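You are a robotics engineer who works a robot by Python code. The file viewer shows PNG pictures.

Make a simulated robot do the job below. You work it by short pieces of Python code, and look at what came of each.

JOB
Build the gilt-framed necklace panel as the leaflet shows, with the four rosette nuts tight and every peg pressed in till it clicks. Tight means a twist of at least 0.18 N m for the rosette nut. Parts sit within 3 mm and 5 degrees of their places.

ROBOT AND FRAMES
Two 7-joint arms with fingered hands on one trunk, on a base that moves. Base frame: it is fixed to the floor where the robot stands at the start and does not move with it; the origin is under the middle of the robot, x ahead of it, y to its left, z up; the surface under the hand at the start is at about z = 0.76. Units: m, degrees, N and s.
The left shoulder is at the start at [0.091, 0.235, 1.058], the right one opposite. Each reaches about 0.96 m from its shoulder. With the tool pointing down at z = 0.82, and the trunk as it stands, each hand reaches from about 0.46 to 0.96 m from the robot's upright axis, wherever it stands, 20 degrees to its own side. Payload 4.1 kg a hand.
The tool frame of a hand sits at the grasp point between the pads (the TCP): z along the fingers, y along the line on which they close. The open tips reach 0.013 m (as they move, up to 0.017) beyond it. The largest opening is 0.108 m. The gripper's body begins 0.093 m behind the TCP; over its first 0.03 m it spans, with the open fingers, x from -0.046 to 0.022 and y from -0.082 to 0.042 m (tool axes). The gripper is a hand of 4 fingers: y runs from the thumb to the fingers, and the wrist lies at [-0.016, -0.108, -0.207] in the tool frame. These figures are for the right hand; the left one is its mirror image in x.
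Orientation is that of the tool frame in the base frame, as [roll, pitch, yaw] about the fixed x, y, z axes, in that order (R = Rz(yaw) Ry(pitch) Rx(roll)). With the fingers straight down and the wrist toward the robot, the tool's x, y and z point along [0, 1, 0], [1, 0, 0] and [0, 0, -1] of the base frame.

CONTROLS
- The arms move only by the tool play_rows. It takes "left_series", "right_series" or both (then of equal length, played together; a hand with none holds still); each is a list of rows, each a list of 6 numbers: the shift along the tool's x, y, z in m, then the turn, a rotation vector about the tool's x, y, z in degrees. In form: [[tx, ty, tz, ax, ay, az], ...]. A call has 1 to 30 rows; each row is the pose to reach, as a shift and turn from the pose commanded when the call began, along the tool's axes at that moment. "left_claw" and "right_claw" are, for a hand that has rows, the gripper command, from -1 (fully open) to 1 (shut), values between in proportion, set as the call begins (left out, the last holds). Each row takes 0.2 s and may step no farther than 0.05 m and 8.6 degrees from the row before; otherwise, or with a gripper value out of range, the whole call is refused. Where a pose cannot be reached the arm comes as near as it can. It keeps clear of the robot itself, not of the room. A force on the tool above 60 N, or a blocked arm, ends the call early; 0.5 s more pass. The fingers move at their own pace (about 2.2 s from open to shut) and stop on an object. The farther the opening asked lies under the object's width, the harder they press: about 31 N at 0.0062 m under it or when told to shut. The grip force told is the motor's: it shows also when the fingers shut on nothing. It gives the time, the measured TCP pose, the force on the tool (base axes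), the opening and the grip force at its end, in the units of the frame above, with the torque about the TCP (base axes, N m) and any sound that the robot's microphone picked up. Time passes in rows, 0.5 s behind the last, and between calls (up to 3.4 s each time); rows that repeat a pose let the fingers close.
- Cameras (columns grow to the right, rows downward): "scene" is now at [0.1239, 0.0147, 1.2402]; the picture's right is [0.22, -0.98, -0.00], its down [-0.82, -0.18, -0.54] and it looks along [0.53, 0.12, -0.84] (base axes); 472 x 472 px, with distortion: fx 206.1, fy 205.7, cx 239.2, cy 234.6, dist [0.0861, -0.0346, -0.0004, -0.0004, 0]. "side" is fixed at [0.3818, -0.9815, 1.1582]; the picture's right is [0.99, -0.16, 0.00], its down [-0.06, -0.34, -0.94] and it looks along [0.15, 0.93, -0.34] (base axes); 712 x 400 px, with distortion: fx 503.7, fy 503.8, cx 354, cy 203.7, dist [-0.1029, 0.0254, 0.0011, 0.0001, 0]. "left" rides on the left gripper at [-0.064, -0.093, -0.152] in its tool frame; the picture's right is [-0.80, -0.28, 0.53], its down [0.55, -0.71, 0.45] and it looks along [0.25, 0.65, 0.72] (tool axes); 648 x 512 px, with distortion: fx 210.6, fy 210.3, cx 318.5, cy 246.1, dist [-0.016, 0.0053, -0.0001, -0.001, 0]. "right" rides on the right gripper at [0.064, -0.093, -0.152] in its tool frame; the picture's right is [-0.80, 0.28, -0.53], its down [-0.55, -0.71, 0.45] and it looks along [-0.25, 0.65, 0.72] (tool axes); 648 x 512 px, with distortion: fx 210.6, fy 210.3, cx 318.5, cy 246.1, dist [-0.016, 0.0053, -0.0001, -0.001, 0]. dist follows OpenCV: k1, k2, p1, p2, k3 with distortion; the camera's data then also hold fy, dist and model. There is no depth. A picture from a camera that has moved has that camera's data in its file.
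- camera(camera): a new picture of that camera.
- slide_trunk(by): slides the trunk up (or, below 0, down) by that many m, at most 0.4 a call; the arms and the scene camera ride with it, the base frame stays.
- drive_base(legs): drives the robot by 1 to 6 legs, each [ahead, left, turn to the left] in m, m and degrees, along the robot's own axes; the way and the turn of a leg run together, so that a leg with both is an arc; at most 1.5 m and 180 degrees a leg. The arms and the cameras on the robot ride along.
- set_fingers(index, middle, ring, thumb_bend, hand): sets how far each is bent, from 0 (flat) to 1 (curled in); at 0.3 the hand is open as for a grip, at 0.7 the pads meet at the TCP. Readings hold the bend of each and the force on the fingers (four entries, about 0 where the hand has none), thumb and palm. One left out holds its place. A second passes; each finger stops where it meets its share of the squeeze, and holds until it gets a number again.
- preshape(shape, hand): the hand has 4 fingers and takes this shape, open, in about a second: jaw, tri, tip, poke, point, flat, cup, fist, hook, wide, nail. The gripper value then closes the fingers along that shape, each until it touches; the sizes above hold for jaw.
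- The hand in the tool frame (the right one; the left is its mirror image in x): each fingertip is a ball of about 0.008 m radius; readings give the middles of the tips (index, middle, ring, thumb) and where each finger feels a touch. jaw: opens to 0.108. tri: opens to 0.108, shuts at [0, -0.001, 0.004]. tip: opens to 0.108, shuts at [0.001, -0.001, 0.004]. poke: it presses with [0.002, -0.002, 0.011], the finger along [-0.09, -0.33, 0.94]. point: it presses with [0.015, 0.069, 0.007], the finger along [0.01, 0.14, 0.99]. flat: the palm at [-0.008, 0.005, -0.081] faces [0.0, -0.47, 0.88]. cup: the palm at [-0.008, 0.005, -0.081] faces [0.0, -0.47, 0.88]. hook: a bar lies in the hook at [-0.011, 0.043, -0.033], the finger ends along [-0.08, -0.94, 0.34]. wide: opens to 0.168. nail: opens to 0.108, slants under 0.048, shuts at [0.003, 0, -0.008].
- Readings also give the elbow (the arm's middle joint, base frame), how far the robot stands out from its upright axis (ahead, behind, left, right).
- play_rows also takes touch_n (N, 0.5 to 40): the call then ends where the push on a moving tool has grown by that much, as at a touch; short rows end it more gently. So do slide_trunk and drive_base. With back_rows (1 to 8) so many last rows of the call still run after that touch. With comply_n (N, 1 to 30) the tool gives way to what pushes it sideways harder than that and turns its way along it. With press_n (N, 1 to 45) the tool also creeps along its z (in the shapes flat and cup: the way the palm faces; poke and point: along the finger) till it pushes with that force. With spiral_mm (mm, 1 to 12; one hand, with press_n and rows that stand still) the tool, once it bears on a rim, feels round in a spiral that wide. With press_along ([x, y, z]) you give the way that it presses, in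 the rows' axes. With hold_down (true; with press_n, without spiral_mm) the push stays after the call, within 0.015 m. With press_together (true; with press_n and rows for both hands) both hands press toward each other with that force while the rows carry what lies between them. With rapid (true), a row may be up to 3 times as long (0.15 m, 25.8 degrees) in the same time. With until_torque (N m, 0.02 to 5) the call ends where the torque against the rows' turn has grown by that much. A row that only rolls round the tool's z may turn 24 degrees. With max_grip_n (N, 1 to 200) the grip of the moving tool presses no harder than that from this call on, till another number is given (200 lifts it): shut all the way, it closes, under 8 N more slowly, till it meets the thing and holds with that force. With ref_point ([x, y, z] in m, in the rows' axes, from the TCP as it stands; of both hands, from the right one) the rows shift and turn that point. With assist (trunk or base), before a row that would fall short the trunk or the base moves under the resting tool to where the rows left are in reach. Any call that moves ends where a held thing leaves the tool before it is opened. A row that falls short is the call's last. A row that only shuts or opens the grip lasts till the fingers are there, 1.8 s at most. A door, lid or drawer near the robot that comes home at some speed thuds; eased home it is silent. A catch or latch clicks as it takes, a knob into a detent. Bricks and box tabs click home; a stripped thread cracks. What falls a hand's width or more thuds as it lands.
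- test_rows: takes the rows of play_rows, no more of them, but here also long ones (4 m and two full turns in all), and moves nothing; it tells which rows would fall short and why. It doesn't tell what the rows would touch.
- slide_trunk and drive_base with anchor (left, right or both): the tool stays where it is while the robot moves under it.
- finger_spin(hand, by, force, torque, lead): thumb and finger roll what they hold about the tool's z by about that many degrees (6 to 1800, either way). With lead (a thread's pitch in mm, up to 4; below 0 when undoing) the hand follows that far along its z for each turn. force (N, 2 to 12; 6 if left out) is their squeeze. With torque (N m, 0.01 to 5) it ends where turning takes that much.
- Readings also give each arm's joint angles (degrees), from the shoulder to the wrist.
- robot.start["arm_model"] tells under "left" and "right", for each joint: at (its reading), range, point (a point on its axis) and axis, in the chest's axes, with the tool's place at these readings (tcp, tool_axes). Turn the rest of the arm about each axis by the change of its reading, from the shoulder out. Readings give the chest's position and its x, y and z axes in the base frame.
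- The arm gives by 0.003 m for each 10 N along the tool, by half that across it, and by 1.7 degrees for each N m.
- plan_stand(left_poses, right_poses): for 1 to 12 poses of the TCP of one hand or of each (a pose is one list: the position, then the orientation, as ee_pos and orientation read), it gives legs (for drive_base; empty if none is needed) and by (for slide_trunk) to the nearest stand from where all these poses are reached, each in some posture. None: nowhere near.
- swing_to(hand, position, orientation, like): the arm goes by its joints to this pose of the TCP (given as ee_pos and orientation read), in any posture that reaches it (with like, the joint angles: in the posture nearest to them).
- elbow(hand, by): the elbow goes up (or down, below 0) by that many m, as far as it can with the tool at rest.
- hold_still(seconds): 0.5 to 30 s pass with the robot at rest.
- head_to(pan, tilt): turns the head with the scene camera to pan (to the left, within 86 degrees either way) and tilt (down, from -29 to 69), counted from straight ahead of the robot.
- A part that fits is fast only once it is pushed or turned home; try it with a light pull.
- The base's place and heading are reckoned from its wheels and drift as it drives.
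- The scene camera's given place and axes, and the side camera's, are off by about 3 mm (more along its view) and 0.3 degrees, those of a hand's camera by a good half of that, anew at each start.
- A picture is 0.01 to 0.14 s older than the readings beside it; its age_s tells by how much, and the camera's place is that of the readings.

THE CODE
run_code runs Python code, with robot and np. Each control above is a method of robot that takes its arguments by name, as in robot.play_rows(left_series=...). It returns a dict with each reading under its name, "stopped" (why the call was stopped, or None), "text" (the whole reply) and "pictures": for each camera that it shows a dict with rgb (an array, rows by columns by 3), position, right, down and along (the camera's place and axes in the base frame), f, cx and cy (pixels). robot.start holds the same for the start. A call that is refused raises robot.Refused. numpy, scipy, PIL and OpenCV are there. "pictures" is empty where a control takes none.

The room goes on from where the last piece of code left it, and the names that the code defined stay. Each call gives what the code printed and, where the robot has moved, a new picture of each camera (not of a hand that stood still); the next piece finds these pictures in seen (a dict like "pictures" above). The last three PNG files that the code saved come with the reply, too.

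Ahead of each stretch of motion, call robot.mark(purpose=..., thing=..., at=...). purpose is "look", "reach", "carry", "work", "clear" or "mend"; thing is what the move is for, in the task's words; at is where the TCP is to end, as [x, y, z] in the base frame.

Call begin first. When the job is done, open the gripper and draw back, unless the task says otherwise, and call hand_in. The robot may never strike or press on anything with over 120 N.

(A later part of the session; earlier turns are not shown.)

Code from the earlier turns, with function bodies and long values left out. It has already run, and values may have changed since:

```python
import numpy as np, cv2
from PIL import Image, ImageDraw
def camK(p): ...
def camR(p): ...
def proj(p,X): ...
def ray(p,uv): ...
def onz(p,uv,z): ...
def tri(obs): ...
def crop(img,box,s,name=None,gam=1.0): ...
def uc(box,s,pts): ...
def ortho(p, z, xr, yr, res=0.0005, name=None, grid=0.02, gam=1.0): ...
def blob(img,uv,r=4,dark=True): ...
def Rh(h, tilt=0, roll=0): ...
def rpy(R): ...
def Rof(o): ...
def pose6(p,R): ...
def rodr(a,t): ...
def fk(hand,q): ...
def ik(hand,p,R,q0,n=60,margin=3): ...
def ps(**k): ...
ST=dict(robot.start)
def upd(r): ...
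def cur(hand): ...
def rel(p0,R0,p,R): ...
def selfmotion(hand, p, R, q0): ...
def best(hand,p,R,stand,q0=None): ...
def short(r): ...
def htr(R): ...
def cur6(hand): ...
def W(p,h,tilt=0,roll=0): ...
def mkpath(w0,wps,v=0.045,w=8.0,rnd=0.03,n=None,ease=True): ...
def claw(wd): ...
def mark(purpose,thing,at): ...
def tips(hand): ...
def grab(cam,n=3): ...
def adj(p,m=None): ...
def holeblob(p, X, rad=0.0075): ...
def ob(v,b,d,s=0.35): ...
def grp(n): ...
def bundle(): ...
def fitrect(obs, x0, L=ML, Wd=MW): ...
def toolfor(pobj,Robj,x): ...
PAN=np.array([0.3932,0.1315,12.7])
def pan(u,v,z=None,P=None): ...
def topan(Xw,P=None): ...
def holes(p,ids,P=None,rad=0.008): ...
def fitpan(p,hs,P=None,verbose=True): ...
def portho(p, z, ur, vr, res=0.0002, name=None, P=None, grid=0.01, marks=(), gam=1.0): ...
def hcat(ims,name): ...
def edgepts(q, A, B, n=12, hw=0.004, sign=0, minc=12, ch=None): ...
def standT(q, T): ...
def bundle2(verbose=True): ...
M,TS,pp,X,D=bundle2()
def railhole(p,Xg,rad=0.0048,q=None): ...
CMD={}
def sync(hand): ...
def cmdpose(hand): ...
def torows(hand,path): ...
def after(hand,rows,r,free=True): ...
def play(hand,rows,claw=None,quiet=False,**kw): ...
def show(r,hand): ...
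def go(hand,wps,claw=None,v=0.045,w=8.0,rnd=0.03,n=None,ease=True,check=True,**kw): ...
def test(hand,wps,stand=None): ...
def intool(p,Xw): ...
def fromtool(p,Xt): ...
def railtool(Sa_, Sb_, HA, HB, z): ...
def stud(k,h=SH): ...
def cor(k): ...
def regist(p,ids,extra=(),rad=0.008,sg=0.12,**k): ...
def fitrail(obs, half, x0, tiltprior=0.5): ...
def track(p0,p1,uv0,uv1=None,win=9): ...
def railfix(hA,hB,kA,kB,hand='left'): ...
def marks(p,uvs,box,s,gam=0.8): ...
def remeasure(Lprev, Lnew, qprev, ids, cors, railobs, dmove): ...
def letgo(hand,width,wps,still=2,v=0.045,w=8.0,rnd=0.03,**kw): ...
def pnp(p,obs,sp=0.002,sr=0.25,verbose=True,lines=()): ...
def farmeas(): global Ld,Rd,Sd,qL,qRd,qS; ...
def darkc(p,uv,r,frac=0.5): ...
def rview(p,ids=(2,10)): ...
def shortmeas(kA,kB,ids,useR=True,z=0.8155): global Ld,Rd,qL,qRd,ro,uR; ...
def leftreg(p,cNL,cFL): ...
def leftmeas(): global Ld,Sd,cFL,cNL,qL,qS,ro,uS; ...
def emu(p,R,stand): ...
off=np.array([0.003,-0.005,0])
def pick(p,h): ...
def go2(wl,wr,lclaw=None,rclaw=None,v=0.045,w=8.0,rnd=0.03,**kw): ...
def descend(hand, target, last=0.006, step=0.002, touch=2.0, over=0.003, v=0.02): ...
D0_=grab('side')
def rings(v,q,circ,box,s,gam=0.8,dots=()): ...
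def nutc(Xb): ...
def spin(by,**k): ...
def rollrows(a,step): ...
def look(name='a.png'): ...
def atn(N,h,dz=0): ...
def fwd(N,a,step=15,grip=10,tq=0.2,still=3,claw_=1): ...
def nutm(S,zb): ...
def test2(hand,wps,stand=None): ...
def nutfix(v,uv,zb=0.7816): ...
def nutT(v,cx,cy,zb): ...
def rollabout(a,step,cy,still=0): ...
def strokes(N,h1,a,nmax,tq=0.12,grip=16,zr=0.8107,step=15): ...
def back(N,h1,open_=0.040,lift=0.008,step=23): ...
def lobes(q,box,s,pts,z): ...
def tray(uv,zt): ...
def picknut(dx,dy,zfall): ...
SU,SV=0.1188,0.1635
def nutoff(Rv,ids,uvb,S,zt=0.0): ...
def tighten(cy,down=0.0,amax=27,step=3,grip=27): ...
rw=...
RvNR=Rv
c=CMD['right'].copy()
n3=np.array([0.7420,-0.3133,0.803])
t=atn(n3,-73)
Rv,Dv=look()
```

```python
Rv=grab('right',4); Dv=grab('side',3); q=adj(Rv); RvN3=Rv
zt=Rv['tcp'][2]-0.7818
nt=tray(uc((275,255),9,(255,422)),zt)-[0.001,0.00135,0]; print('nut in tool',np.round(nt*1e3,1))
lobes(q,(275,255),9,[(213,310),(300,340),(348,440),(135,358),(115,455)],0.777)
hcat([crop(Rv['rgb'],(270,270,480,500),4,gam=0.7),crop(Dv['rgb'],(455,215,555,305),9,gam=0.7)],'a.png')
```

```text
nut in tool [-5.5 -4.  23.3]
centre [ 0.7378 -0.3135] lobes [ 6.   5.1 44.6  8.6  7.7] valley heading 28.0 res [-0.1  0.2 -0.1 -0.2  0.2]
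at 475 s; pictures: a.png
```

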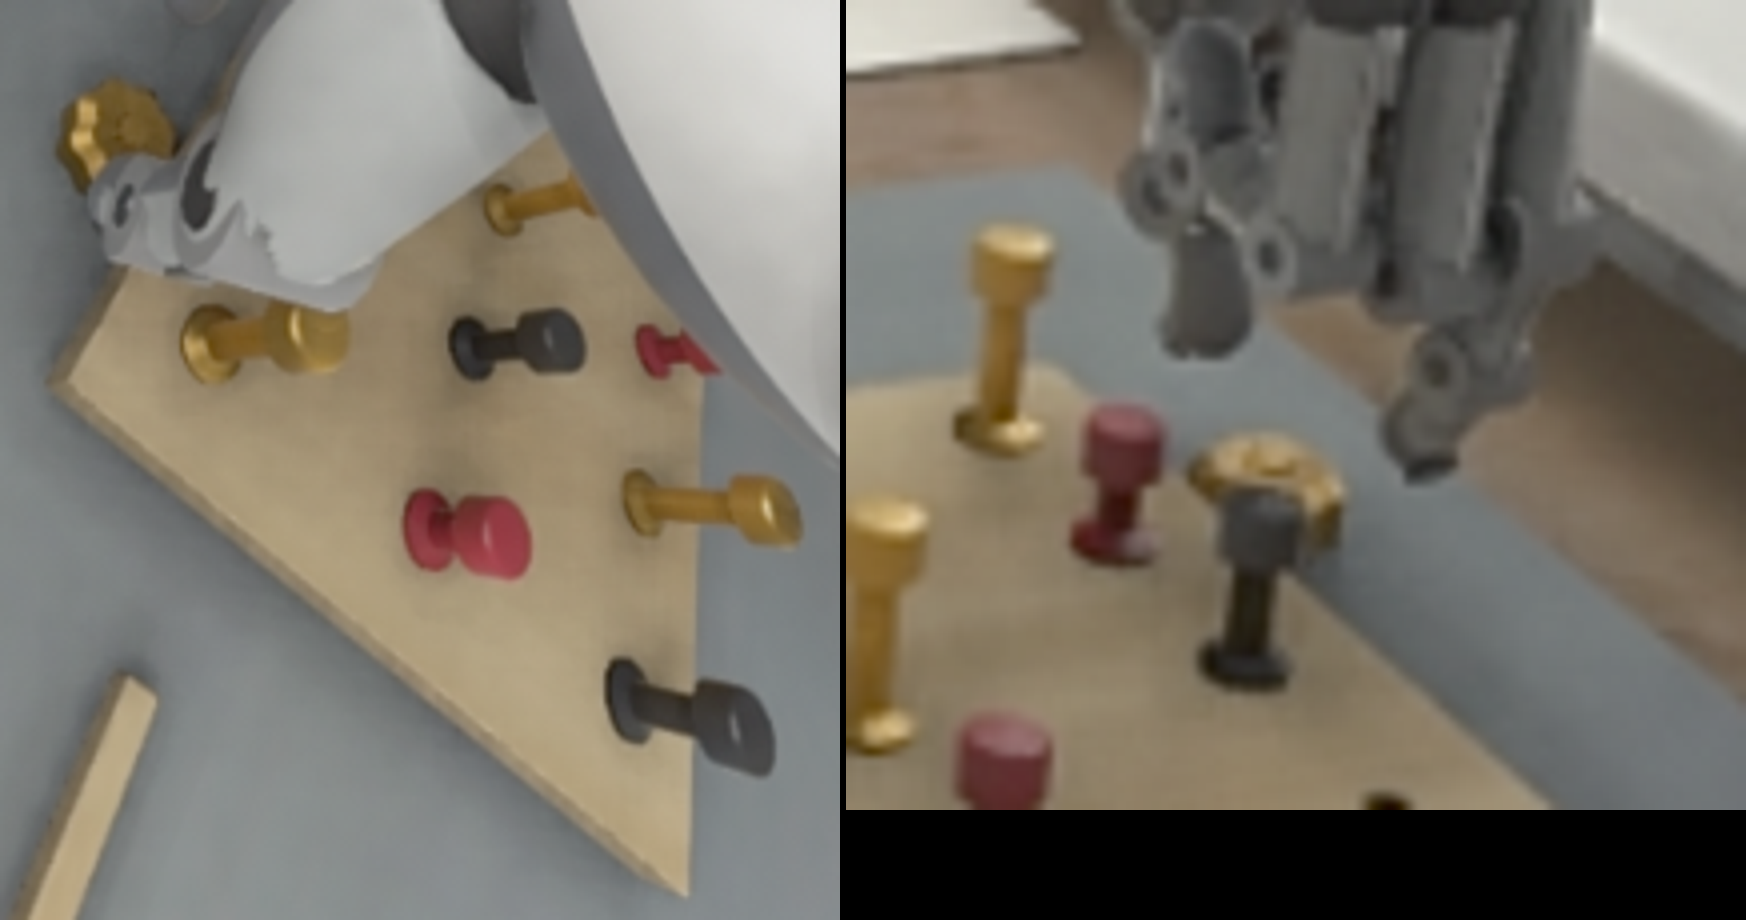

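```python
bb=(270,270); q=adj(Rv)
E0=onz(q,uc(bb,4,(66,380)),0.779); E1=onz(q,uc(bb,4,(128,268)),0.779); E2=onz(q,uc(bb,4,(686,892)),0.779); print('edge',E0,E1,E2)
print({k:np.round(v,4) for k,v in X.items()},off)
tops={'g0':(322,338,0.818),'r1':(500,537,0.8035),'k1':(560,340,0.810),'g2':(778,512,0.818),'k2':(745,728,0.810)}
for k,(a,b_,z) in tops.items():
    P=onz(q,uc(bb,4,(a,b_)),z); print(k,np.round(P,4),np.round((P-np.asarray(X[k])[:3])*1e3,1))
```

```text
edge [ 0.7159 -0.2641  0.779 ] [ 0.7186 -0.2898  0.779 ] [ 0.5248 -0.2817  0.779 ]
{'L1f': array([0.6838, 0.6645, 0.7749]), 'L2f': array([0.6763, 0.7335, 0.7749]), 'S1f': array([0.6615, 0.545 , 0.783 ]), 'S2f': array([0.6237, 0.6176, 0.783 ]), 'eh': array([ 0.7106, -0.4152,  0.7782]), 'g0': array([ 0.6969, -0.2804,  0.818 ]), 'g1': array([ 0.6365, -0.3768,  0.818 ]), 'g2': array([ 0.5612, -0.3392,  0.818 ]), 'g3': array([ 0.5704, -0.4294,  0.818 ]), 'hFL': array([ 0.7191, -0.254 ,  0.7782]), 'hFR': array([ 0.7373, -0.4381,  0.7782]), 'hNL': array([ 0.53  , -0.2718,  0.7782]), 'hNR': array([ 0.5481, -0.4568,  0.7782]), 'k0': array([ 0.7058, -0.37  ,  0.8101]), 'k1': array([ 0.6318, -0.332 ,  0.8101]), 'k2': array([ 0.557 , -0.2943,  0.8101]), 'mFL': array([ 0.7057, -0.1615,  0.7804]), 'mFR': array([ 0.7111, -0.2187,  0.7804]), 'mNL': array([ 0.4863, -0.184 ,  0.7804]), 'mNR': array([ 0.4919, -0.2409,  0.7804]), 'n0': array([ 0.4565, -0.2423,  0.7809]), 'n1': array([ 0.5197, -0.4352,  0.7809]), 'n2': array([ 0.744 , -0.2407,  0.7809]), 'n3': array([ 0.7412, -0.3024,  0.7809]), 'r0': array([ 0.7013, -0.325 ,  0.8035]), 'r1': array([ 0.627 , -0.2876,  0.8035]), 'r2': array([ 0.64  , -0.4224,  0.8035]), 'r3': array([ 0.566 , -0.3841,  0.8035]), 'tFL': array([ 0.7739, -0.1392,  0.7661]), 'tNL': array([ 0.414 , -0.1734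,  0.7661])} [ 0.003 -0.005  0.   ]
g0 [ 0.6914 -0.2902  0.818 ] [-5.5 -9.7 -0. ]
r1 [ 0.6245 -0.2963  0.8035] [-2.5 -8.6  0. ]
k1 [ 0.6276 -0.3418  0.81  ] [-4.1 -9.8 -0.1]
g2 [ 0.5567 -0.3485  0.818 ] [-4.5 -9.4 -0. ]
k2 [ 0.5535 -0.3035  0.81  ] [-3.6 -9.2 -0.1]
at 475 s; pictures: none, as the robot has not moved
```

```python
c=CMD['right'].copy(); Rc=Rh(c[3])
d=Rc@np.array([-0.0055+0.0015,-0.004+0.0007,0])
t=c.copy(); t[:2]+=d[:2]; t[3]=-70
zs=[0.005,0.011,0.016]+list(np.arange(0.019,0.028,0.0015))
r=play('right',torows('right',[t+[0,0,-z,0,0,0] for z in zs]),claw(0.034),touch_n=1.5)
Rv,Dv=look(); print(ST['right_fingertips'])
crop(Dv['rgb'],(455,215,555,305),9,'b.png',gam=0.7)
```

```text
t=477.7 right pose [  0.7376  -0.3127   0.782  -69.7998  -0.2     -0.1   ] err mm [0. 0. 0.] F [0.1, 0.8, 0.5] T [0.03, 0.04, 0.0] w 0.0355 grip 0.0 stopped: stopped in row 10 (right hand): the force on the tool changed by as much as was asked; the commanded pose now lies on the row's line, as far along as the tool got
[[0.0004, 0.0236, 0.0034], [-0.0084, -0.0043, -0.0509], [-0.0267, -0.0079, -0.0599], [-0.002, -0.0249, 0.0029]]
at 478 s; pictures: scene, right, side, a.png, b.png
```

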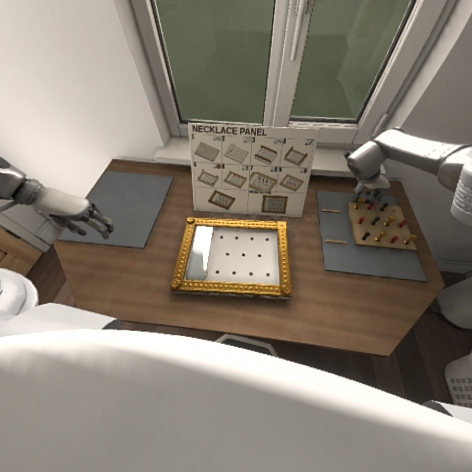

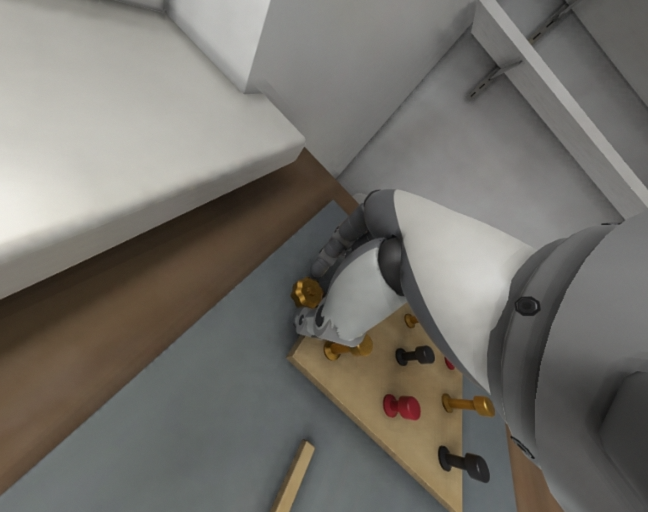

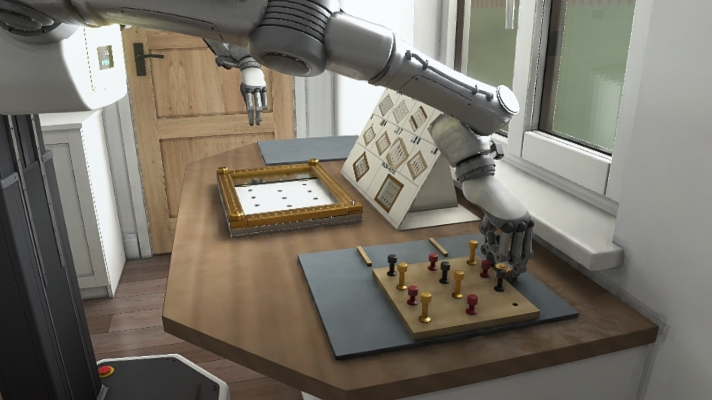

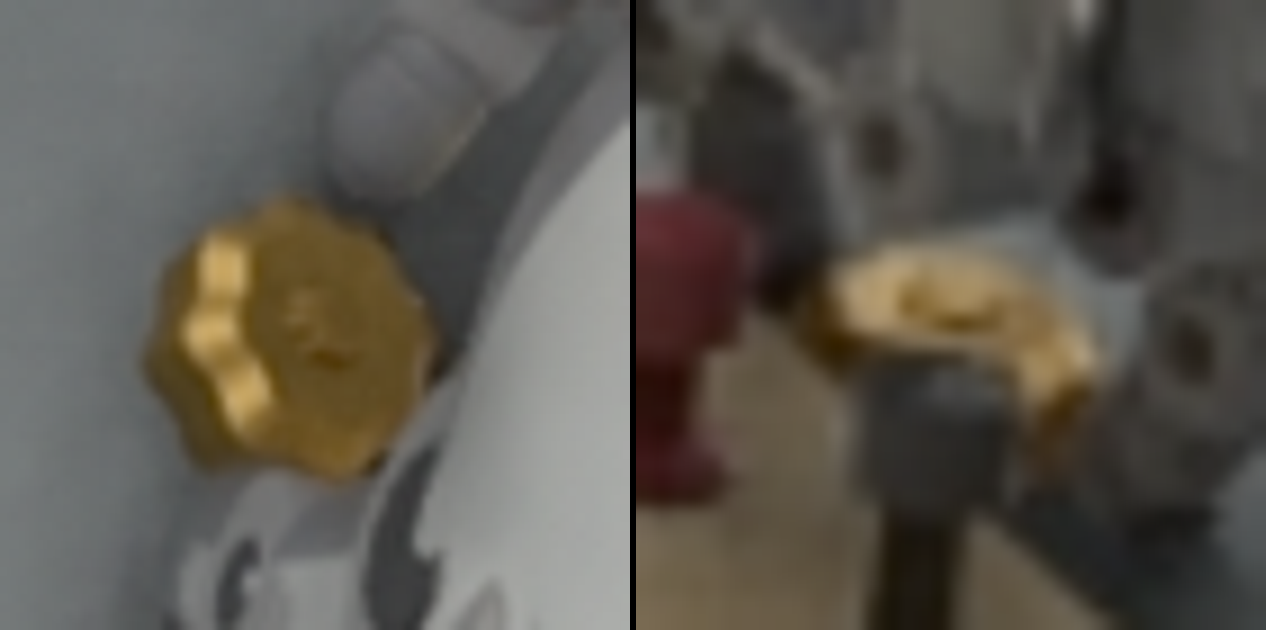

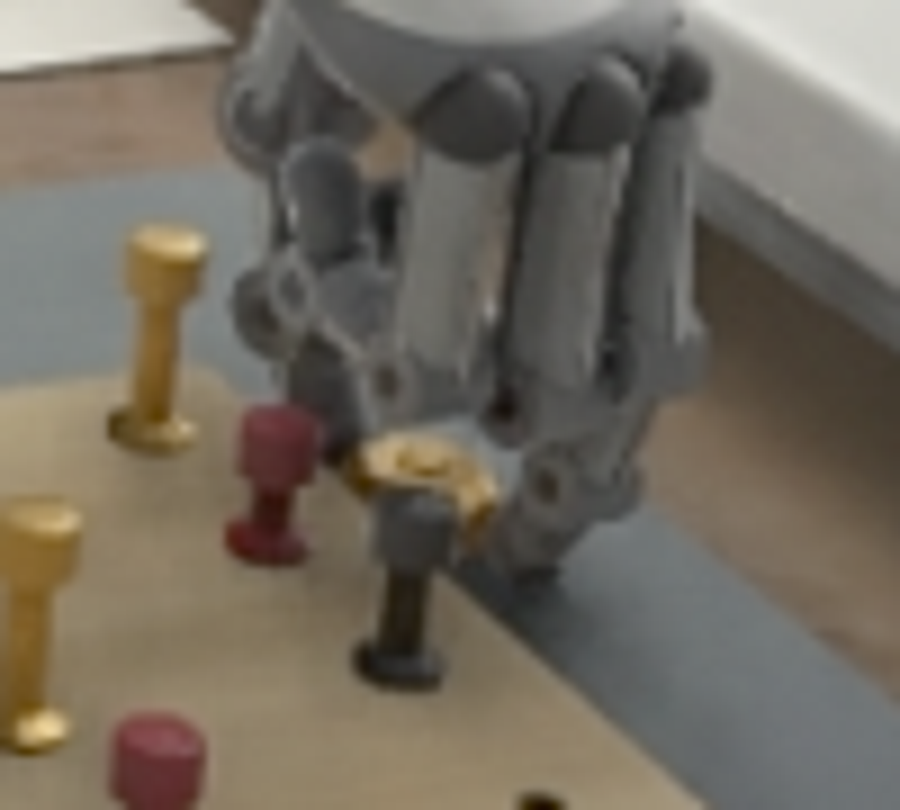

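```python
r=play('right',[[0.0005,-0.0005,0,0,0,-2]]*4,1,max_grip_n=8)
if ST['right_finger_force']<5: r=play('right',[[0,0,-0.0006,0,0,0]]*3,1,max_grip_n=8)
print(ST['right_fingertips'],ST['right_finger forces'])
Rg=grab('right')
if 0.018<ST['right_width']<0.028 and ST['right_finger_force']>5:
    sFR=stud('FR'); mark('carry','rosette nut',[sFR[0],sFR[1],0.812])
    c=CMD['right'].copy()
    r=play('right',torows('right',[c+[0.05*z,0,z,0,0,0] for z in (0.004,0.011,0.019,0.028)]))
    print(ST['right_fingertips'],ST['right_finger forces'])
Rv=grab('right')
hcat([crop(Rg['rgb'],(275,255,345,325),9,gam=0.7),crop(Rv['rgb'],(275,255,345,325),9,gam=0.7)],'a.png')
```

```text
t=478.9 right pose [  0.738   -0.3121   0.7812 -67.8     -0.3     -0.    ] err mm [ 0.1 -0.  -0.8] F [0.4, -0.6, 0.0] T [0.0, 0.0, -0.01] w 0.0254 grip 8.6 stopped: None
    {'right_mean force': [-0.11, 0.0, 0.12], 'right_touch': [[-0.0002, 0.0138, 0.0044], None, None, [-0.0002, -0.0133, 0.0035]]}
[[0.0002, 0.0191, 0.0041], [-0.0088, -0.0044, -0.0531], [-0.0271, -0.0076, -0.0611], [-0.0008, -0.0186, 0.0029]] [5.8, 0.0, 0.1, 0.0, 5.7, 0.0]
t=480.2 right pose [  0.7391  -0.3133   0.8095 -67.8003  -0.3      0.1   ] err mm [-0.2 -1.2 -0.5] F [0.1, 0.4, -0.1] T [0.01, -0.01, 0.04] w 0.0242 grip 7.5 stopped: None
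    {'right_touch': [[-0.0002, 0.013, 0.0041], None, None, [0.0001, -0.0124, 0.0028]]}
[[0.0002, 0.0191, 0.0041], [-0.0097, -0.0034, -0.0627], [-0.0266, -0.0039, -0.0708], [-0.0008, -0.0186, 0.0029]] [6.4, 0.0, 0.1, 0.1, 6.3, 0.0]
at 480 s; pictures: scene, right, side, a.png
```

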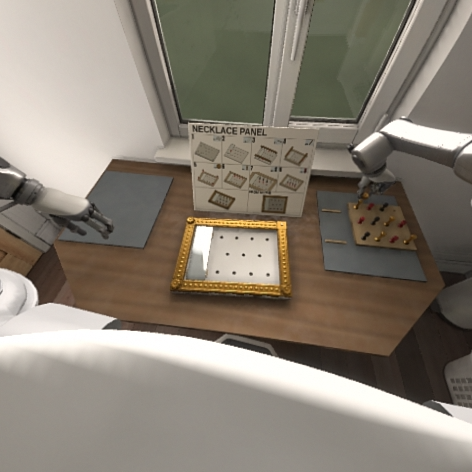

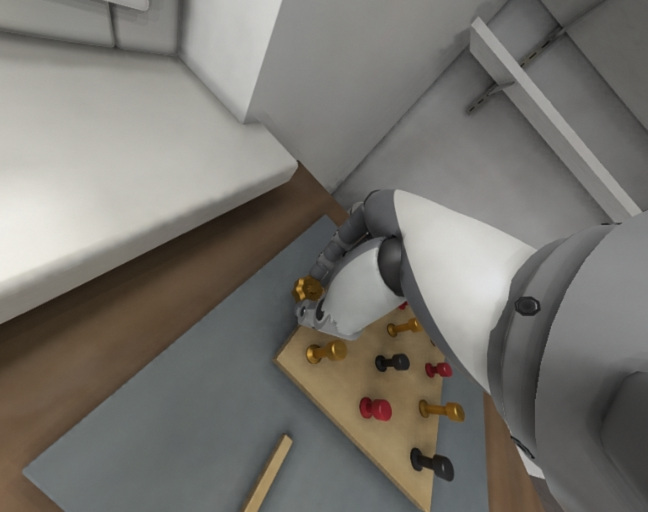

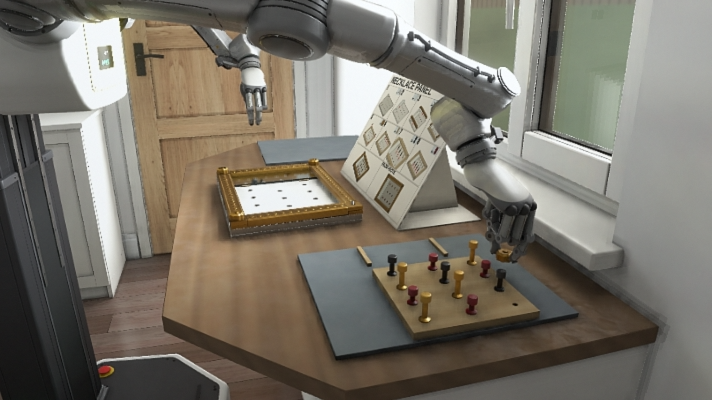

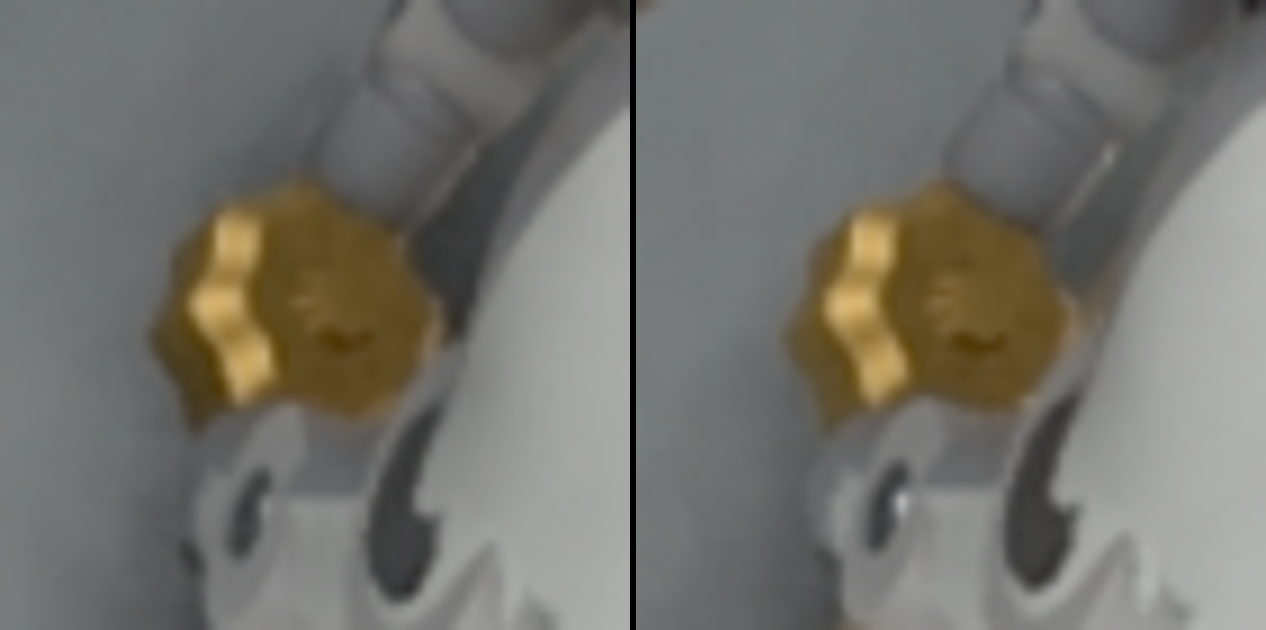

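```python
Sv=grab('scene')
Pq=fitpan(Sv,holes(Sv,range(11))); Pr=fitpan(RvNR,holes(RvNR,[1,2,3,4,5,6,8,9,10])); PAN[:]=(Pq+Pr)/2
sFR=stud('FR'); hN=90; tgt=sFR.copy(); tgt[2]=0.8245
c=CMD['right']
wps=[W([c[0]-0.005,c[1],0.862],-64),W([0.555,-0.24,0.865],15),W([tgt[0]-0.012,tgt[1]-0.035,0.85],hN-5),W(tgt,hN)]
print(sFR,test2('right',[(w[:3],w[3]) for w in wps]+[(sFR+[0,0,0.007],h) for h in (90,0,-90,0,90,0,-90)]))
```

```text
scene [0.3969 0.1243 8.9026] [0, 1, 2, 3, 4, 5, 6, 7, 8, 9, 10] res mm [-0.51 -0.53 -0.48 -0.48 -0.44  0.28 -0.31  0.17  0.15 -0.35 -0.    0.02 -0.19  0.24  0.27  0.04  0.35 -0.1   0.81  0.25  0.35  0.44]
right [0.3982 0.1254 8.9454] [1, 2, 3, 4, 5, 6, 8, 9, 10] res mm [-0.53 -0.39 -0.63 -0.05 -0.57  0.3   0.09 -0.44  0.   -0.1  -0.04  0.24  0.6  -0.2   0.56  0.17  0.51  0.48]
[ 0.5403 -0.0182  0.8035] every row is in reach
at 480 s; pictures: scene, side
```

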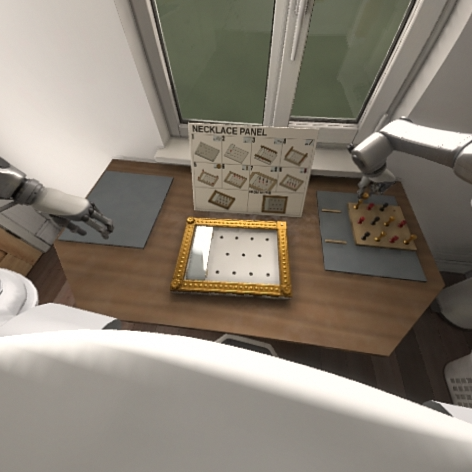

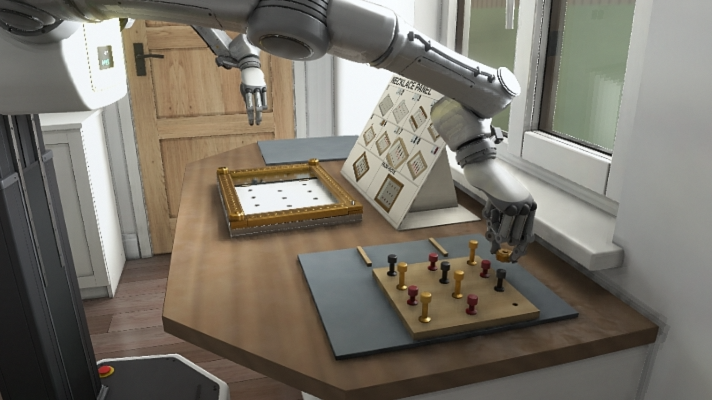

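```python
r=go('right',wps,v=0.048,w=8.4)
print(ST['right_fingertips'],ST['right_finger forces'],ST['right_joint angles'])
Rv=grab('right'); Dv=grab('side'); Lv=grab('left'); Sv=grab('scene')
uv2=proj(adj(Dv),sFR); b2=(int(uv2[0])-20,int(uv2[1])-25,int(uv2[0])+20,int(uv2[1])+15); print(b2)
uv=proj(adj(Sv),sFR); b=(int(uv[0])-18,int(uv[1])-18,int(uv[0])+18,int(uv[1])+18); print(b)
hcat([crop(Rv['rgb'],(265,255,345,335),7,gam=0.7),marks(Dv,[uv2],b2,14),marks(Sv,[uv],b,15)],'b.png')
```

```text
t=484.9 right pose [ 0.5416 -0.0174  0.8235 89.6995  0.2    -0.3   ] err mm [ 1.3  0.8 -1. ] F [-0.4, 0.3, -0.7] T [0.0, -0.02, -0.03] w 0.0241 grip 7.7 stopped: None
    {'right_touch': [[-0.0004, 0.013, 0.0037], None, None, [-0.0003, -0.0125, 0.0029]]}
[[0.0003, 0.0183, 0.004], [-0.0097, -0.0034, -0.0627], [-0.0266, -0.0039, -0.0708], [-0.0008, -0.0186, 0.0029]] [6.3, 0.0, 0.1, 0.0, 6.2, 0.1] [108.2, 21.9, -143.2, 83.1, -139.6, -27.7, -119.9]
(332, 176, 372, 216)
(263, 205, 299, 241)
at 485 s; pictures: scene, right, side, b.png
```

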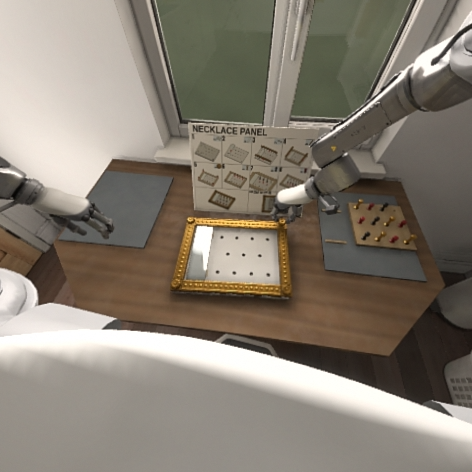

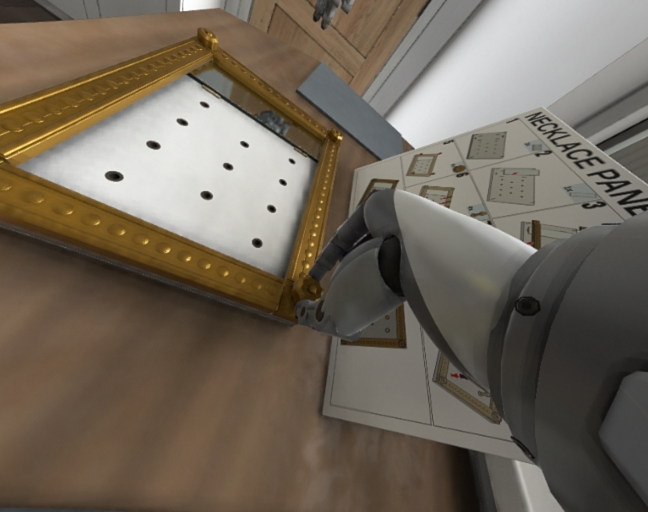

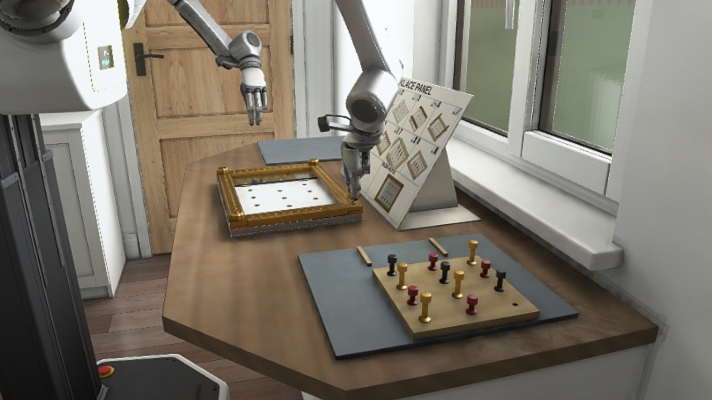

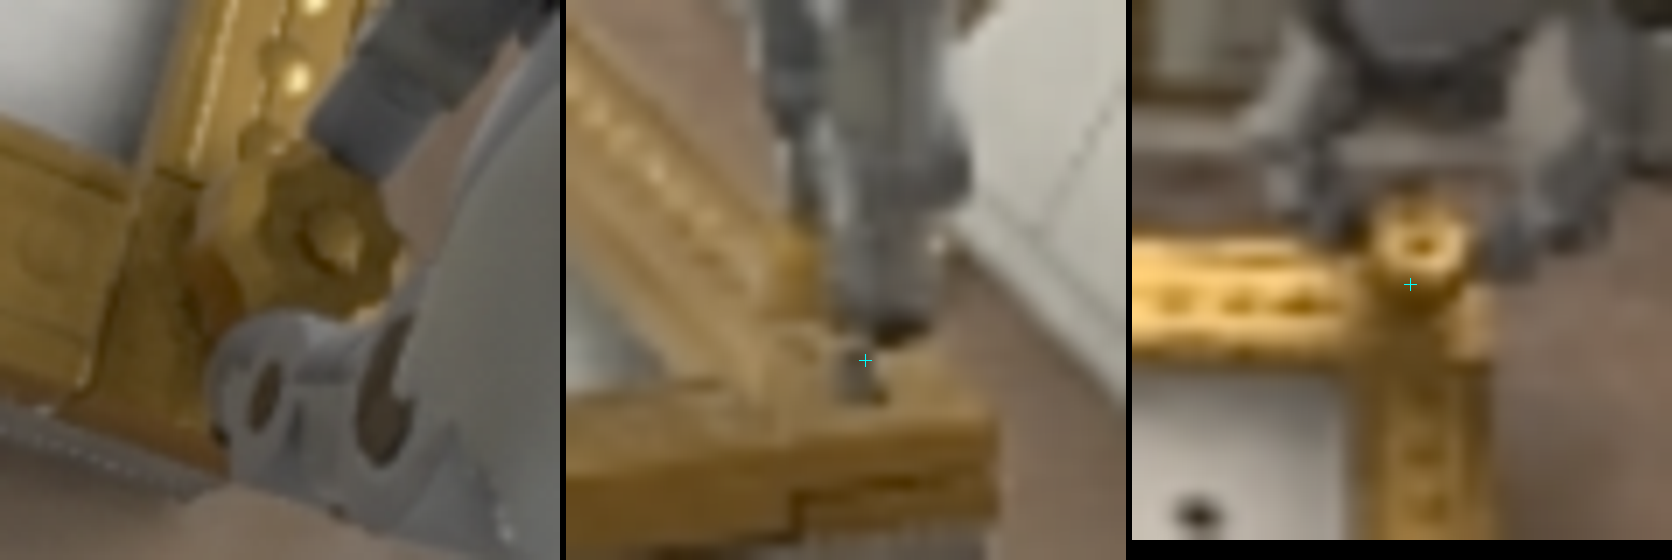

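```python
e,qR=nutoff(Rv,range(11),uc((265,255),7,(335,235)),sFR,-0.0005)
qS=regist(Sv,range(11),sp=0.004,sr=0.4); qD=regist(Dv,[0,1,2,4,5,6,7,8,9],sp=0.004,sr=0.5)
Xb=sFR+e; st=[(stud('FR'),0.003,(255,0,0)),(stud('FR',0.016),0.003,(255,0,0))]
blk=[pan(SU+a*0.016,-SV+b_*0.016,0.7957) for a,b_ in((-1,-1),(-1,1),(1,-1),(1,1))]
hcat([rings(Rv,qR,st,(265,260,335,330),8,gam=0.6,dots=blk),rings(Sv,qS,st+nutm(Xb,Xb[2]-0.0135),b,15,gam=0.8),rings(Dv,qD,st+nutm(Xb,Xb[2]-0.0135),b2,14,gam=0.8)],'a.png')
ims=[crop(v['rgb'],(215,185,385,245),9,gam=0.7) for v in (D0_,Dv)]
o=Image.new('RGB',(ims[0].width,ims[0].height*2+6)); o.paste(ims[0],(0,0)); o.paste(ims[1],(0,ims[0].height+6)); o.save('b.png')
```

```text
right pnp shift mm [ 0.6  -0.07 -2.06] rot [ 0.08 -0.01 -0.05] res px [-0.04 -0.01 -0.01  0.    0.03  0.04 -0.04 -0.06  0.03 -0.   -0.    0.01  0.03  0.01 -0.01 -0.07  0.05  0.05  0.01  0.01 -0.04  0.01] lines/sig []
  holes [0, 1, 2, 3, 4, 5, 6, 7, 8, 9, 10]
tcp [ 0.5417 -0.0171  0.823 ] reading [ 0.5416 -0.0174  0.8235] nut in tool [-0.4 -0.4 -0.5] nut-stud [ 1.8  0.7 20. ]
scene pnp shift mm [ 3.06  1.23 -2.7 ] rot [-0.04  0.07  0.06] res px [-0.06  0.01  0.19  0.04 -0.01  0.01 -0.01  0.   -0.07  0.05  0.15 -0.03 -0.01  0.01 -0.03 -0.01  0.05 -0.04 -0.07  0.03 -0.01 -0.09] lines/sig []
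  holes [0, 1, 2, 3, 4, 5, 6, 7, 8, 9, 10]
side pnp shift mm [-5.62 -1.55  0.33] rot [-0.07  0.04 -0.43] res px [ 0.04  0.06  0.06 -0.05  0.01 -0.01 -0.02 -0.06 -0.01  0.01 -0.1   0.02  0.04  0.03 -0.04 -0.02  0.01  0.03] lines/sig []
  holes [0, 1, 2, 4, 5, 6, 7, 8, 9]
at 485 s; pictures: a.png, b.png
```

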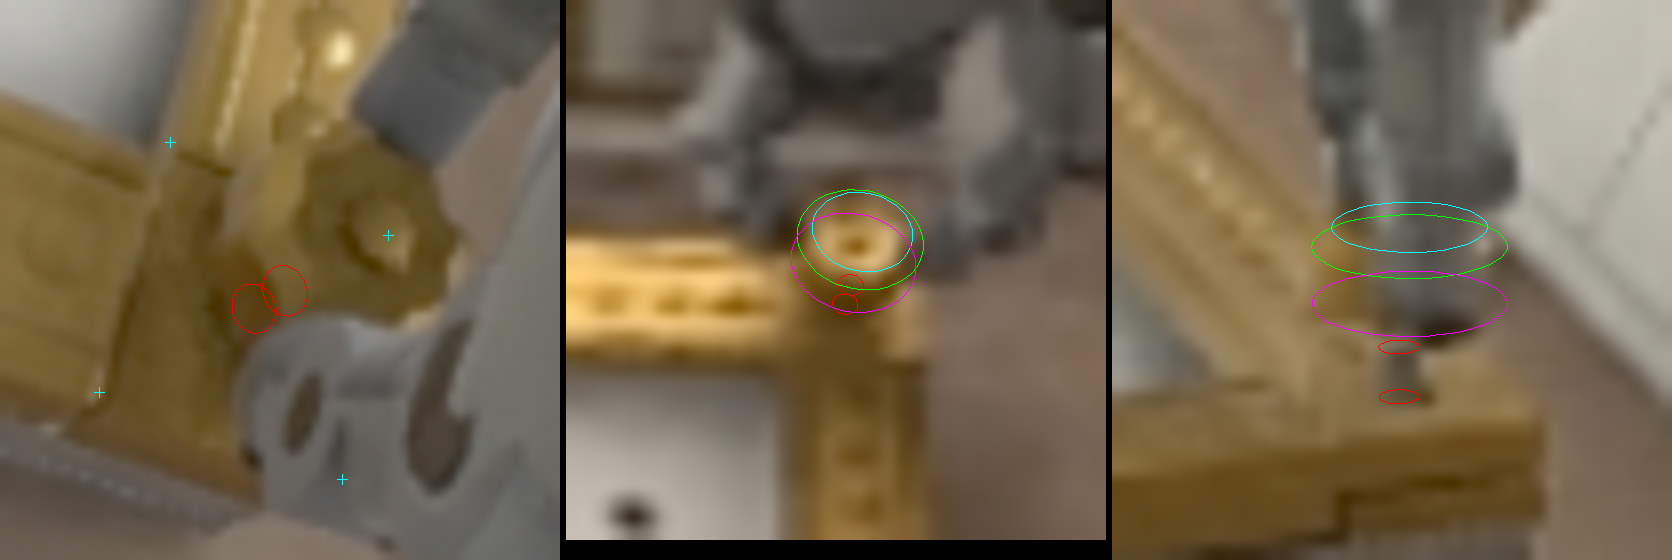

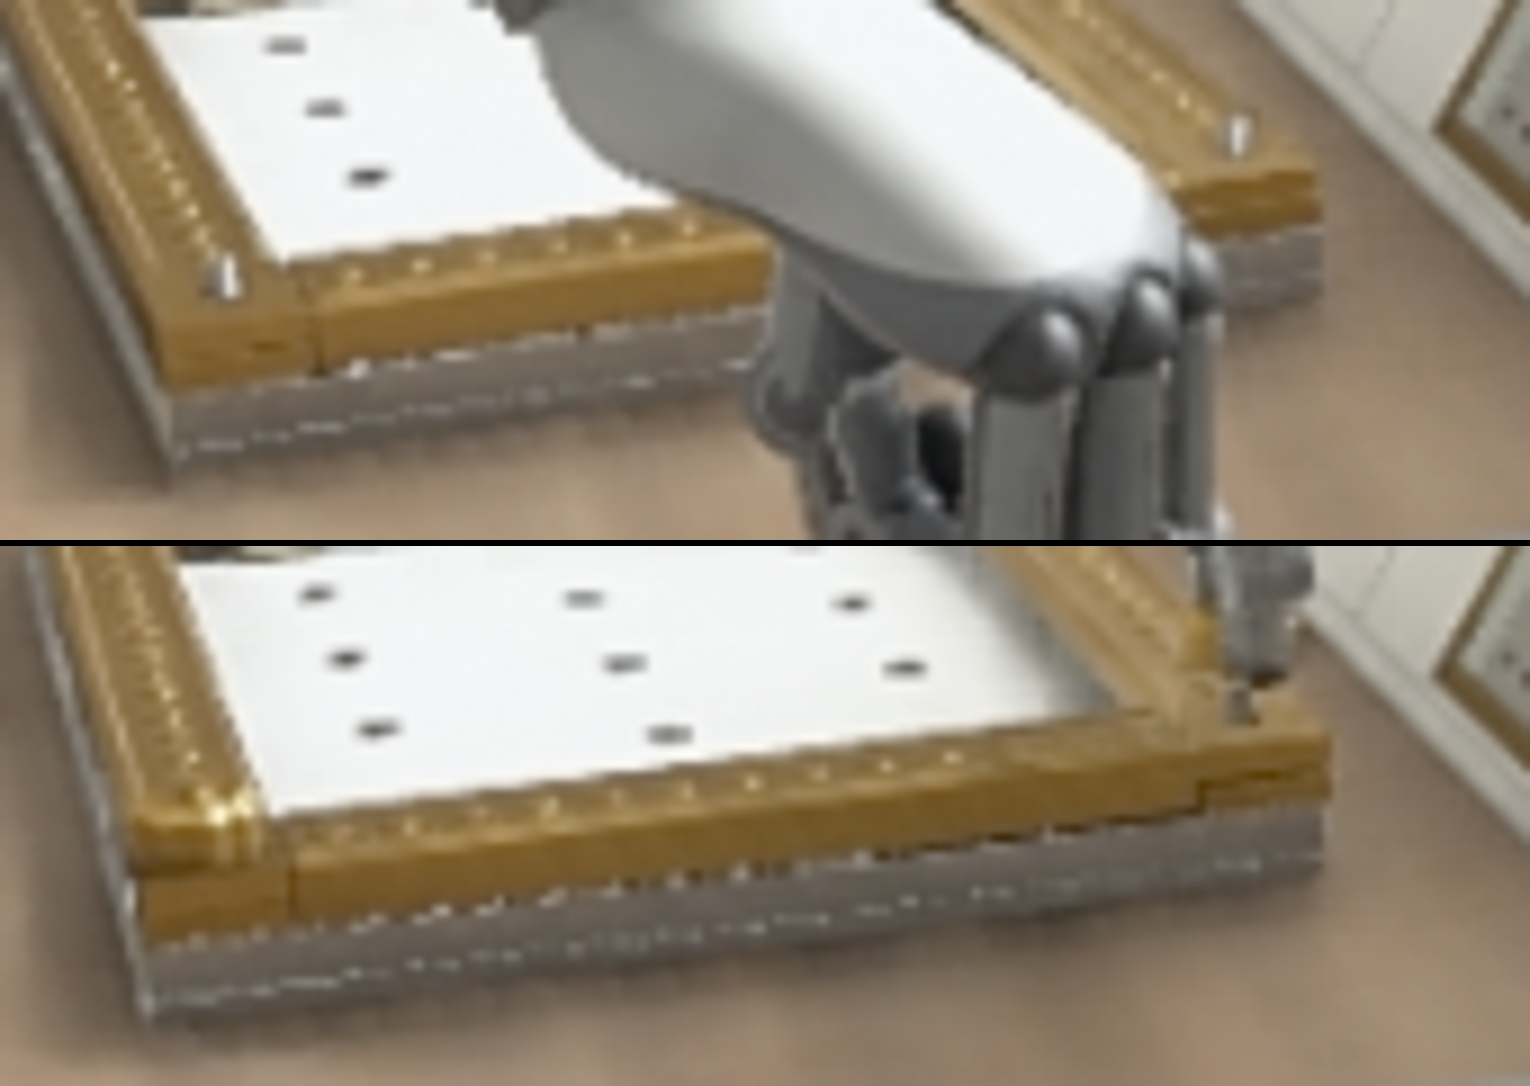

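```python
c=CMD['right'].copy(); z0=cur6('right')[2]; t=c+[-0.001,-0.001,0,0,0,0]
rows=torows('right',[t+[0,0,-z,0,0,0] for z in (0.003,0.0055,0.007,0.0085,0.010,0.0115,0.013,0.0145)])
r=play('right',rows,touch_n=2.5)
print('sank',z0-cur6('right')[2],ST['right_fingertips'],ST['right_finger forces'])
Rv=grab('right'); Dv=grab('side'); Sv=grab('scene')
hcat([crop(Rv['rgb'],(275,255,345,325),8,gam=0.7),crop(Dv['rgb'],b2,14),crop(Sv['rgb'],b,15)],'a.png')
```

```text
t=487.0 right pose [ 0.541  -0.0196  0.8118 89.5997  0.1    -0.3   ] err mm [0. 0. 0.] F [0.0, -1.1, 1.0] T [0.0, 0.0, -0.02] w 0.0246 grip 7.6 stopped: stopped in row 8 (right hand): the force on the tool changed by as much as was asked; the commanded pose now lies on the row's line, as far along as the tool got
    {'right_touch': [[-0.0001, 0.0121, 0.0042], None, None, [0.0, -0.0141, 0.0024]]}
sank 0.011700000000000044 [[0.0017, 0.017, 0.0037], [-0.0097, -0.0034, -0.0627], [-0.0266, -0.0039, -0.0708], [0.0, -0.0199, 0.0033]] [5.3, 0.1, 0.0, 0.0, 6.9, 0.0]
at 487 s; pictures: scene, right, side, a.png
```

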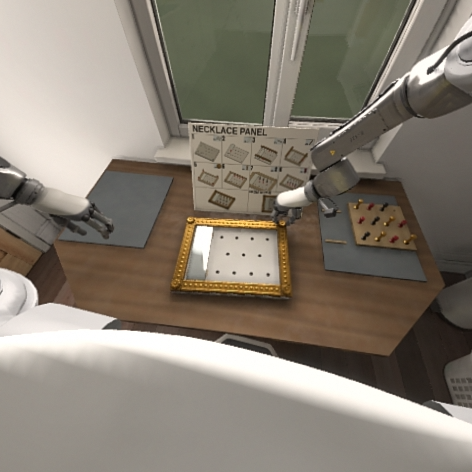

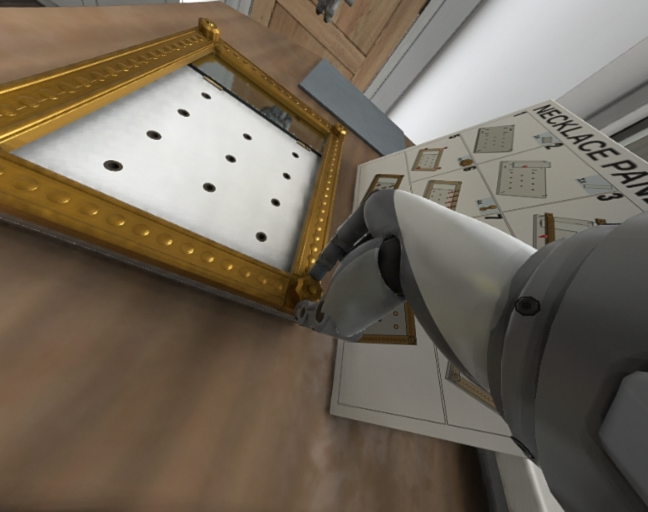

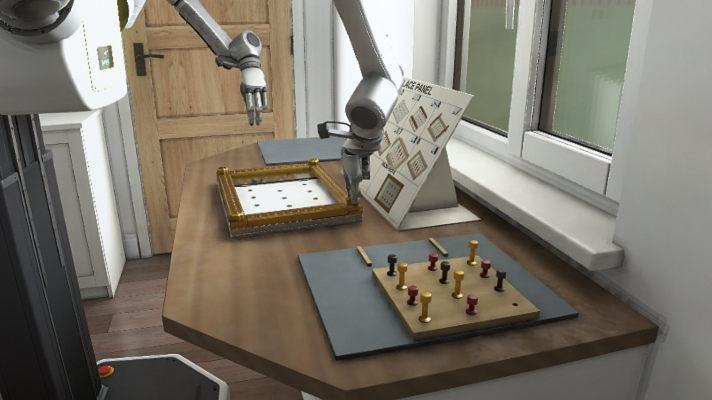

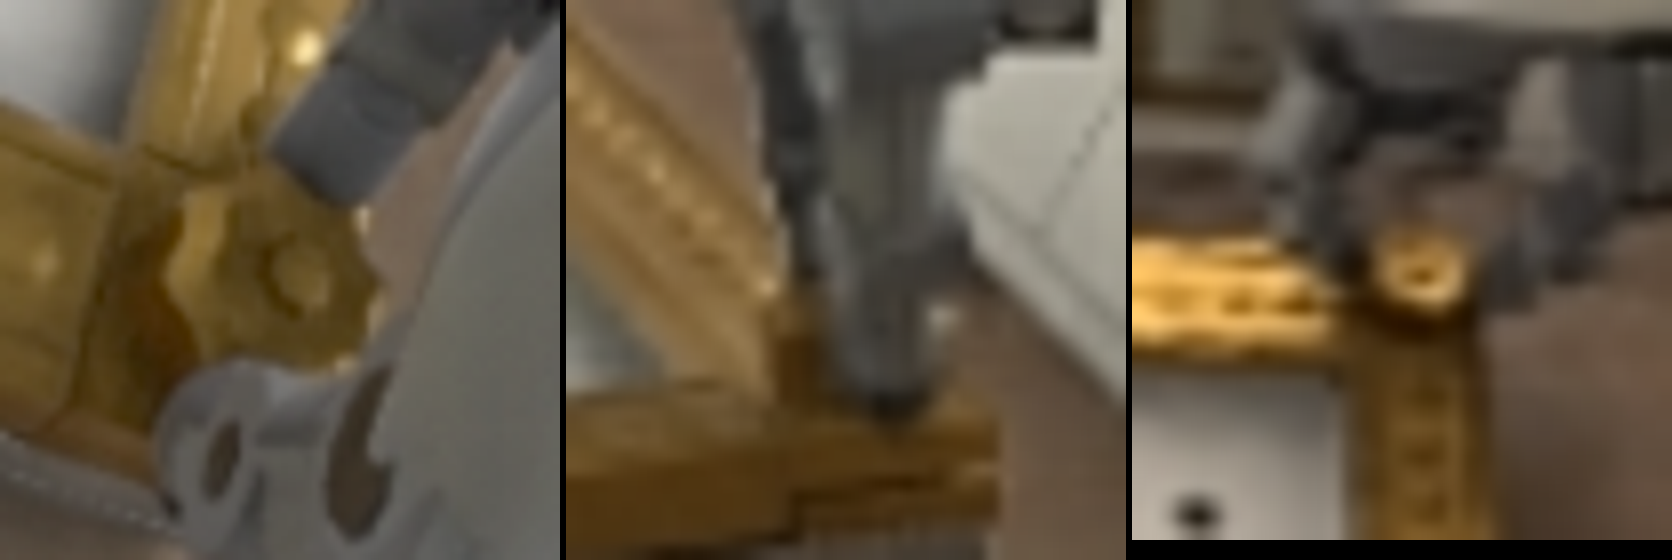

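```python
rows=rollabout(180,13,-0.0012,still=1)
tt=robot.test_rows(right_series=[[float(x) for x in r_] for r_ in rows]+[[0,0,0,0,0,a] for a in (90,0,90,180,90,0)])['text']; print(tt[:100])
if 'every row' in tt:
    mark('work','rosette nut',[0.541,-0.020,0.809])
    c0=cur6('right').copy()
    r=play('right',rows,press_n=2.5,until_torque=0.12)
    print(ST['right_fingertips'],ST['right_finger forces'],ST['right_joint angles'])
    c1=cur6('right').copy(); F=np.array(ST['right_contact_force'])
    N=np.r_[(c0[:2]+c1[:2])/2+F[:2]*0.0001,0.8116]; print(N)
    Sv=grab('scene'); Dm=grab('side'); crop(Dm['rgb'],(260,40,480,240),4,'b.png')
    if not r['stopped'] and np.linalg.norm(F[:2])<8:
        r=back(N,89.6)
Rv,Dv=look(); print(ST['right_joint angles'])
```

```text
every row is in reach
right fingertips at the last pose, as now bent (base frame): [[0.54, -0.003, 0
t=490.5 right pose [  0.5396  -0.022    0.811  -90.2003   0.3     -0.1   ] err mm [0. 0. 0.] F [0.0, 1.4, 1.9] T [-0.01, 0.02, 0.04] w 0.0227 grip 7.8 stopped: None
    {'right_touch': [[0.0002, 0.0122, 0.0043], None, None, [0.0002, -0.0134, 0.0029]]}
[[0.0017, 0.017, 0.0037], [-0.0097, -0.0034, -0.0627], [-0.0266, -0.0039, -0.0708], [0.0, -0.0199, 0.0033]] [6.1, 0.0, 0.0, 0.0, 7.5, 0.1] [71.7, 17.1, -76.7, 68.8, -120.7, 112.6, -26.6]
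[ 0.5403 -0.0207  0.8116]
t=494.6 right pose [ 0.5398 -0.017   0.8088 89.7995  0.2    -0.3   ] err mm [-0.5  2.2 -2.8] F [-0.2, -0.1, 0.6] T [-0.02, 0.0, -0.01] w 0.04 grip 0.1 stopped: None
[106.0, 22.6, -140.9, 82.8, -143.6, -25.7, -117.9]
at 495 s; pictures: scene, right, side, b.png, a.png
```

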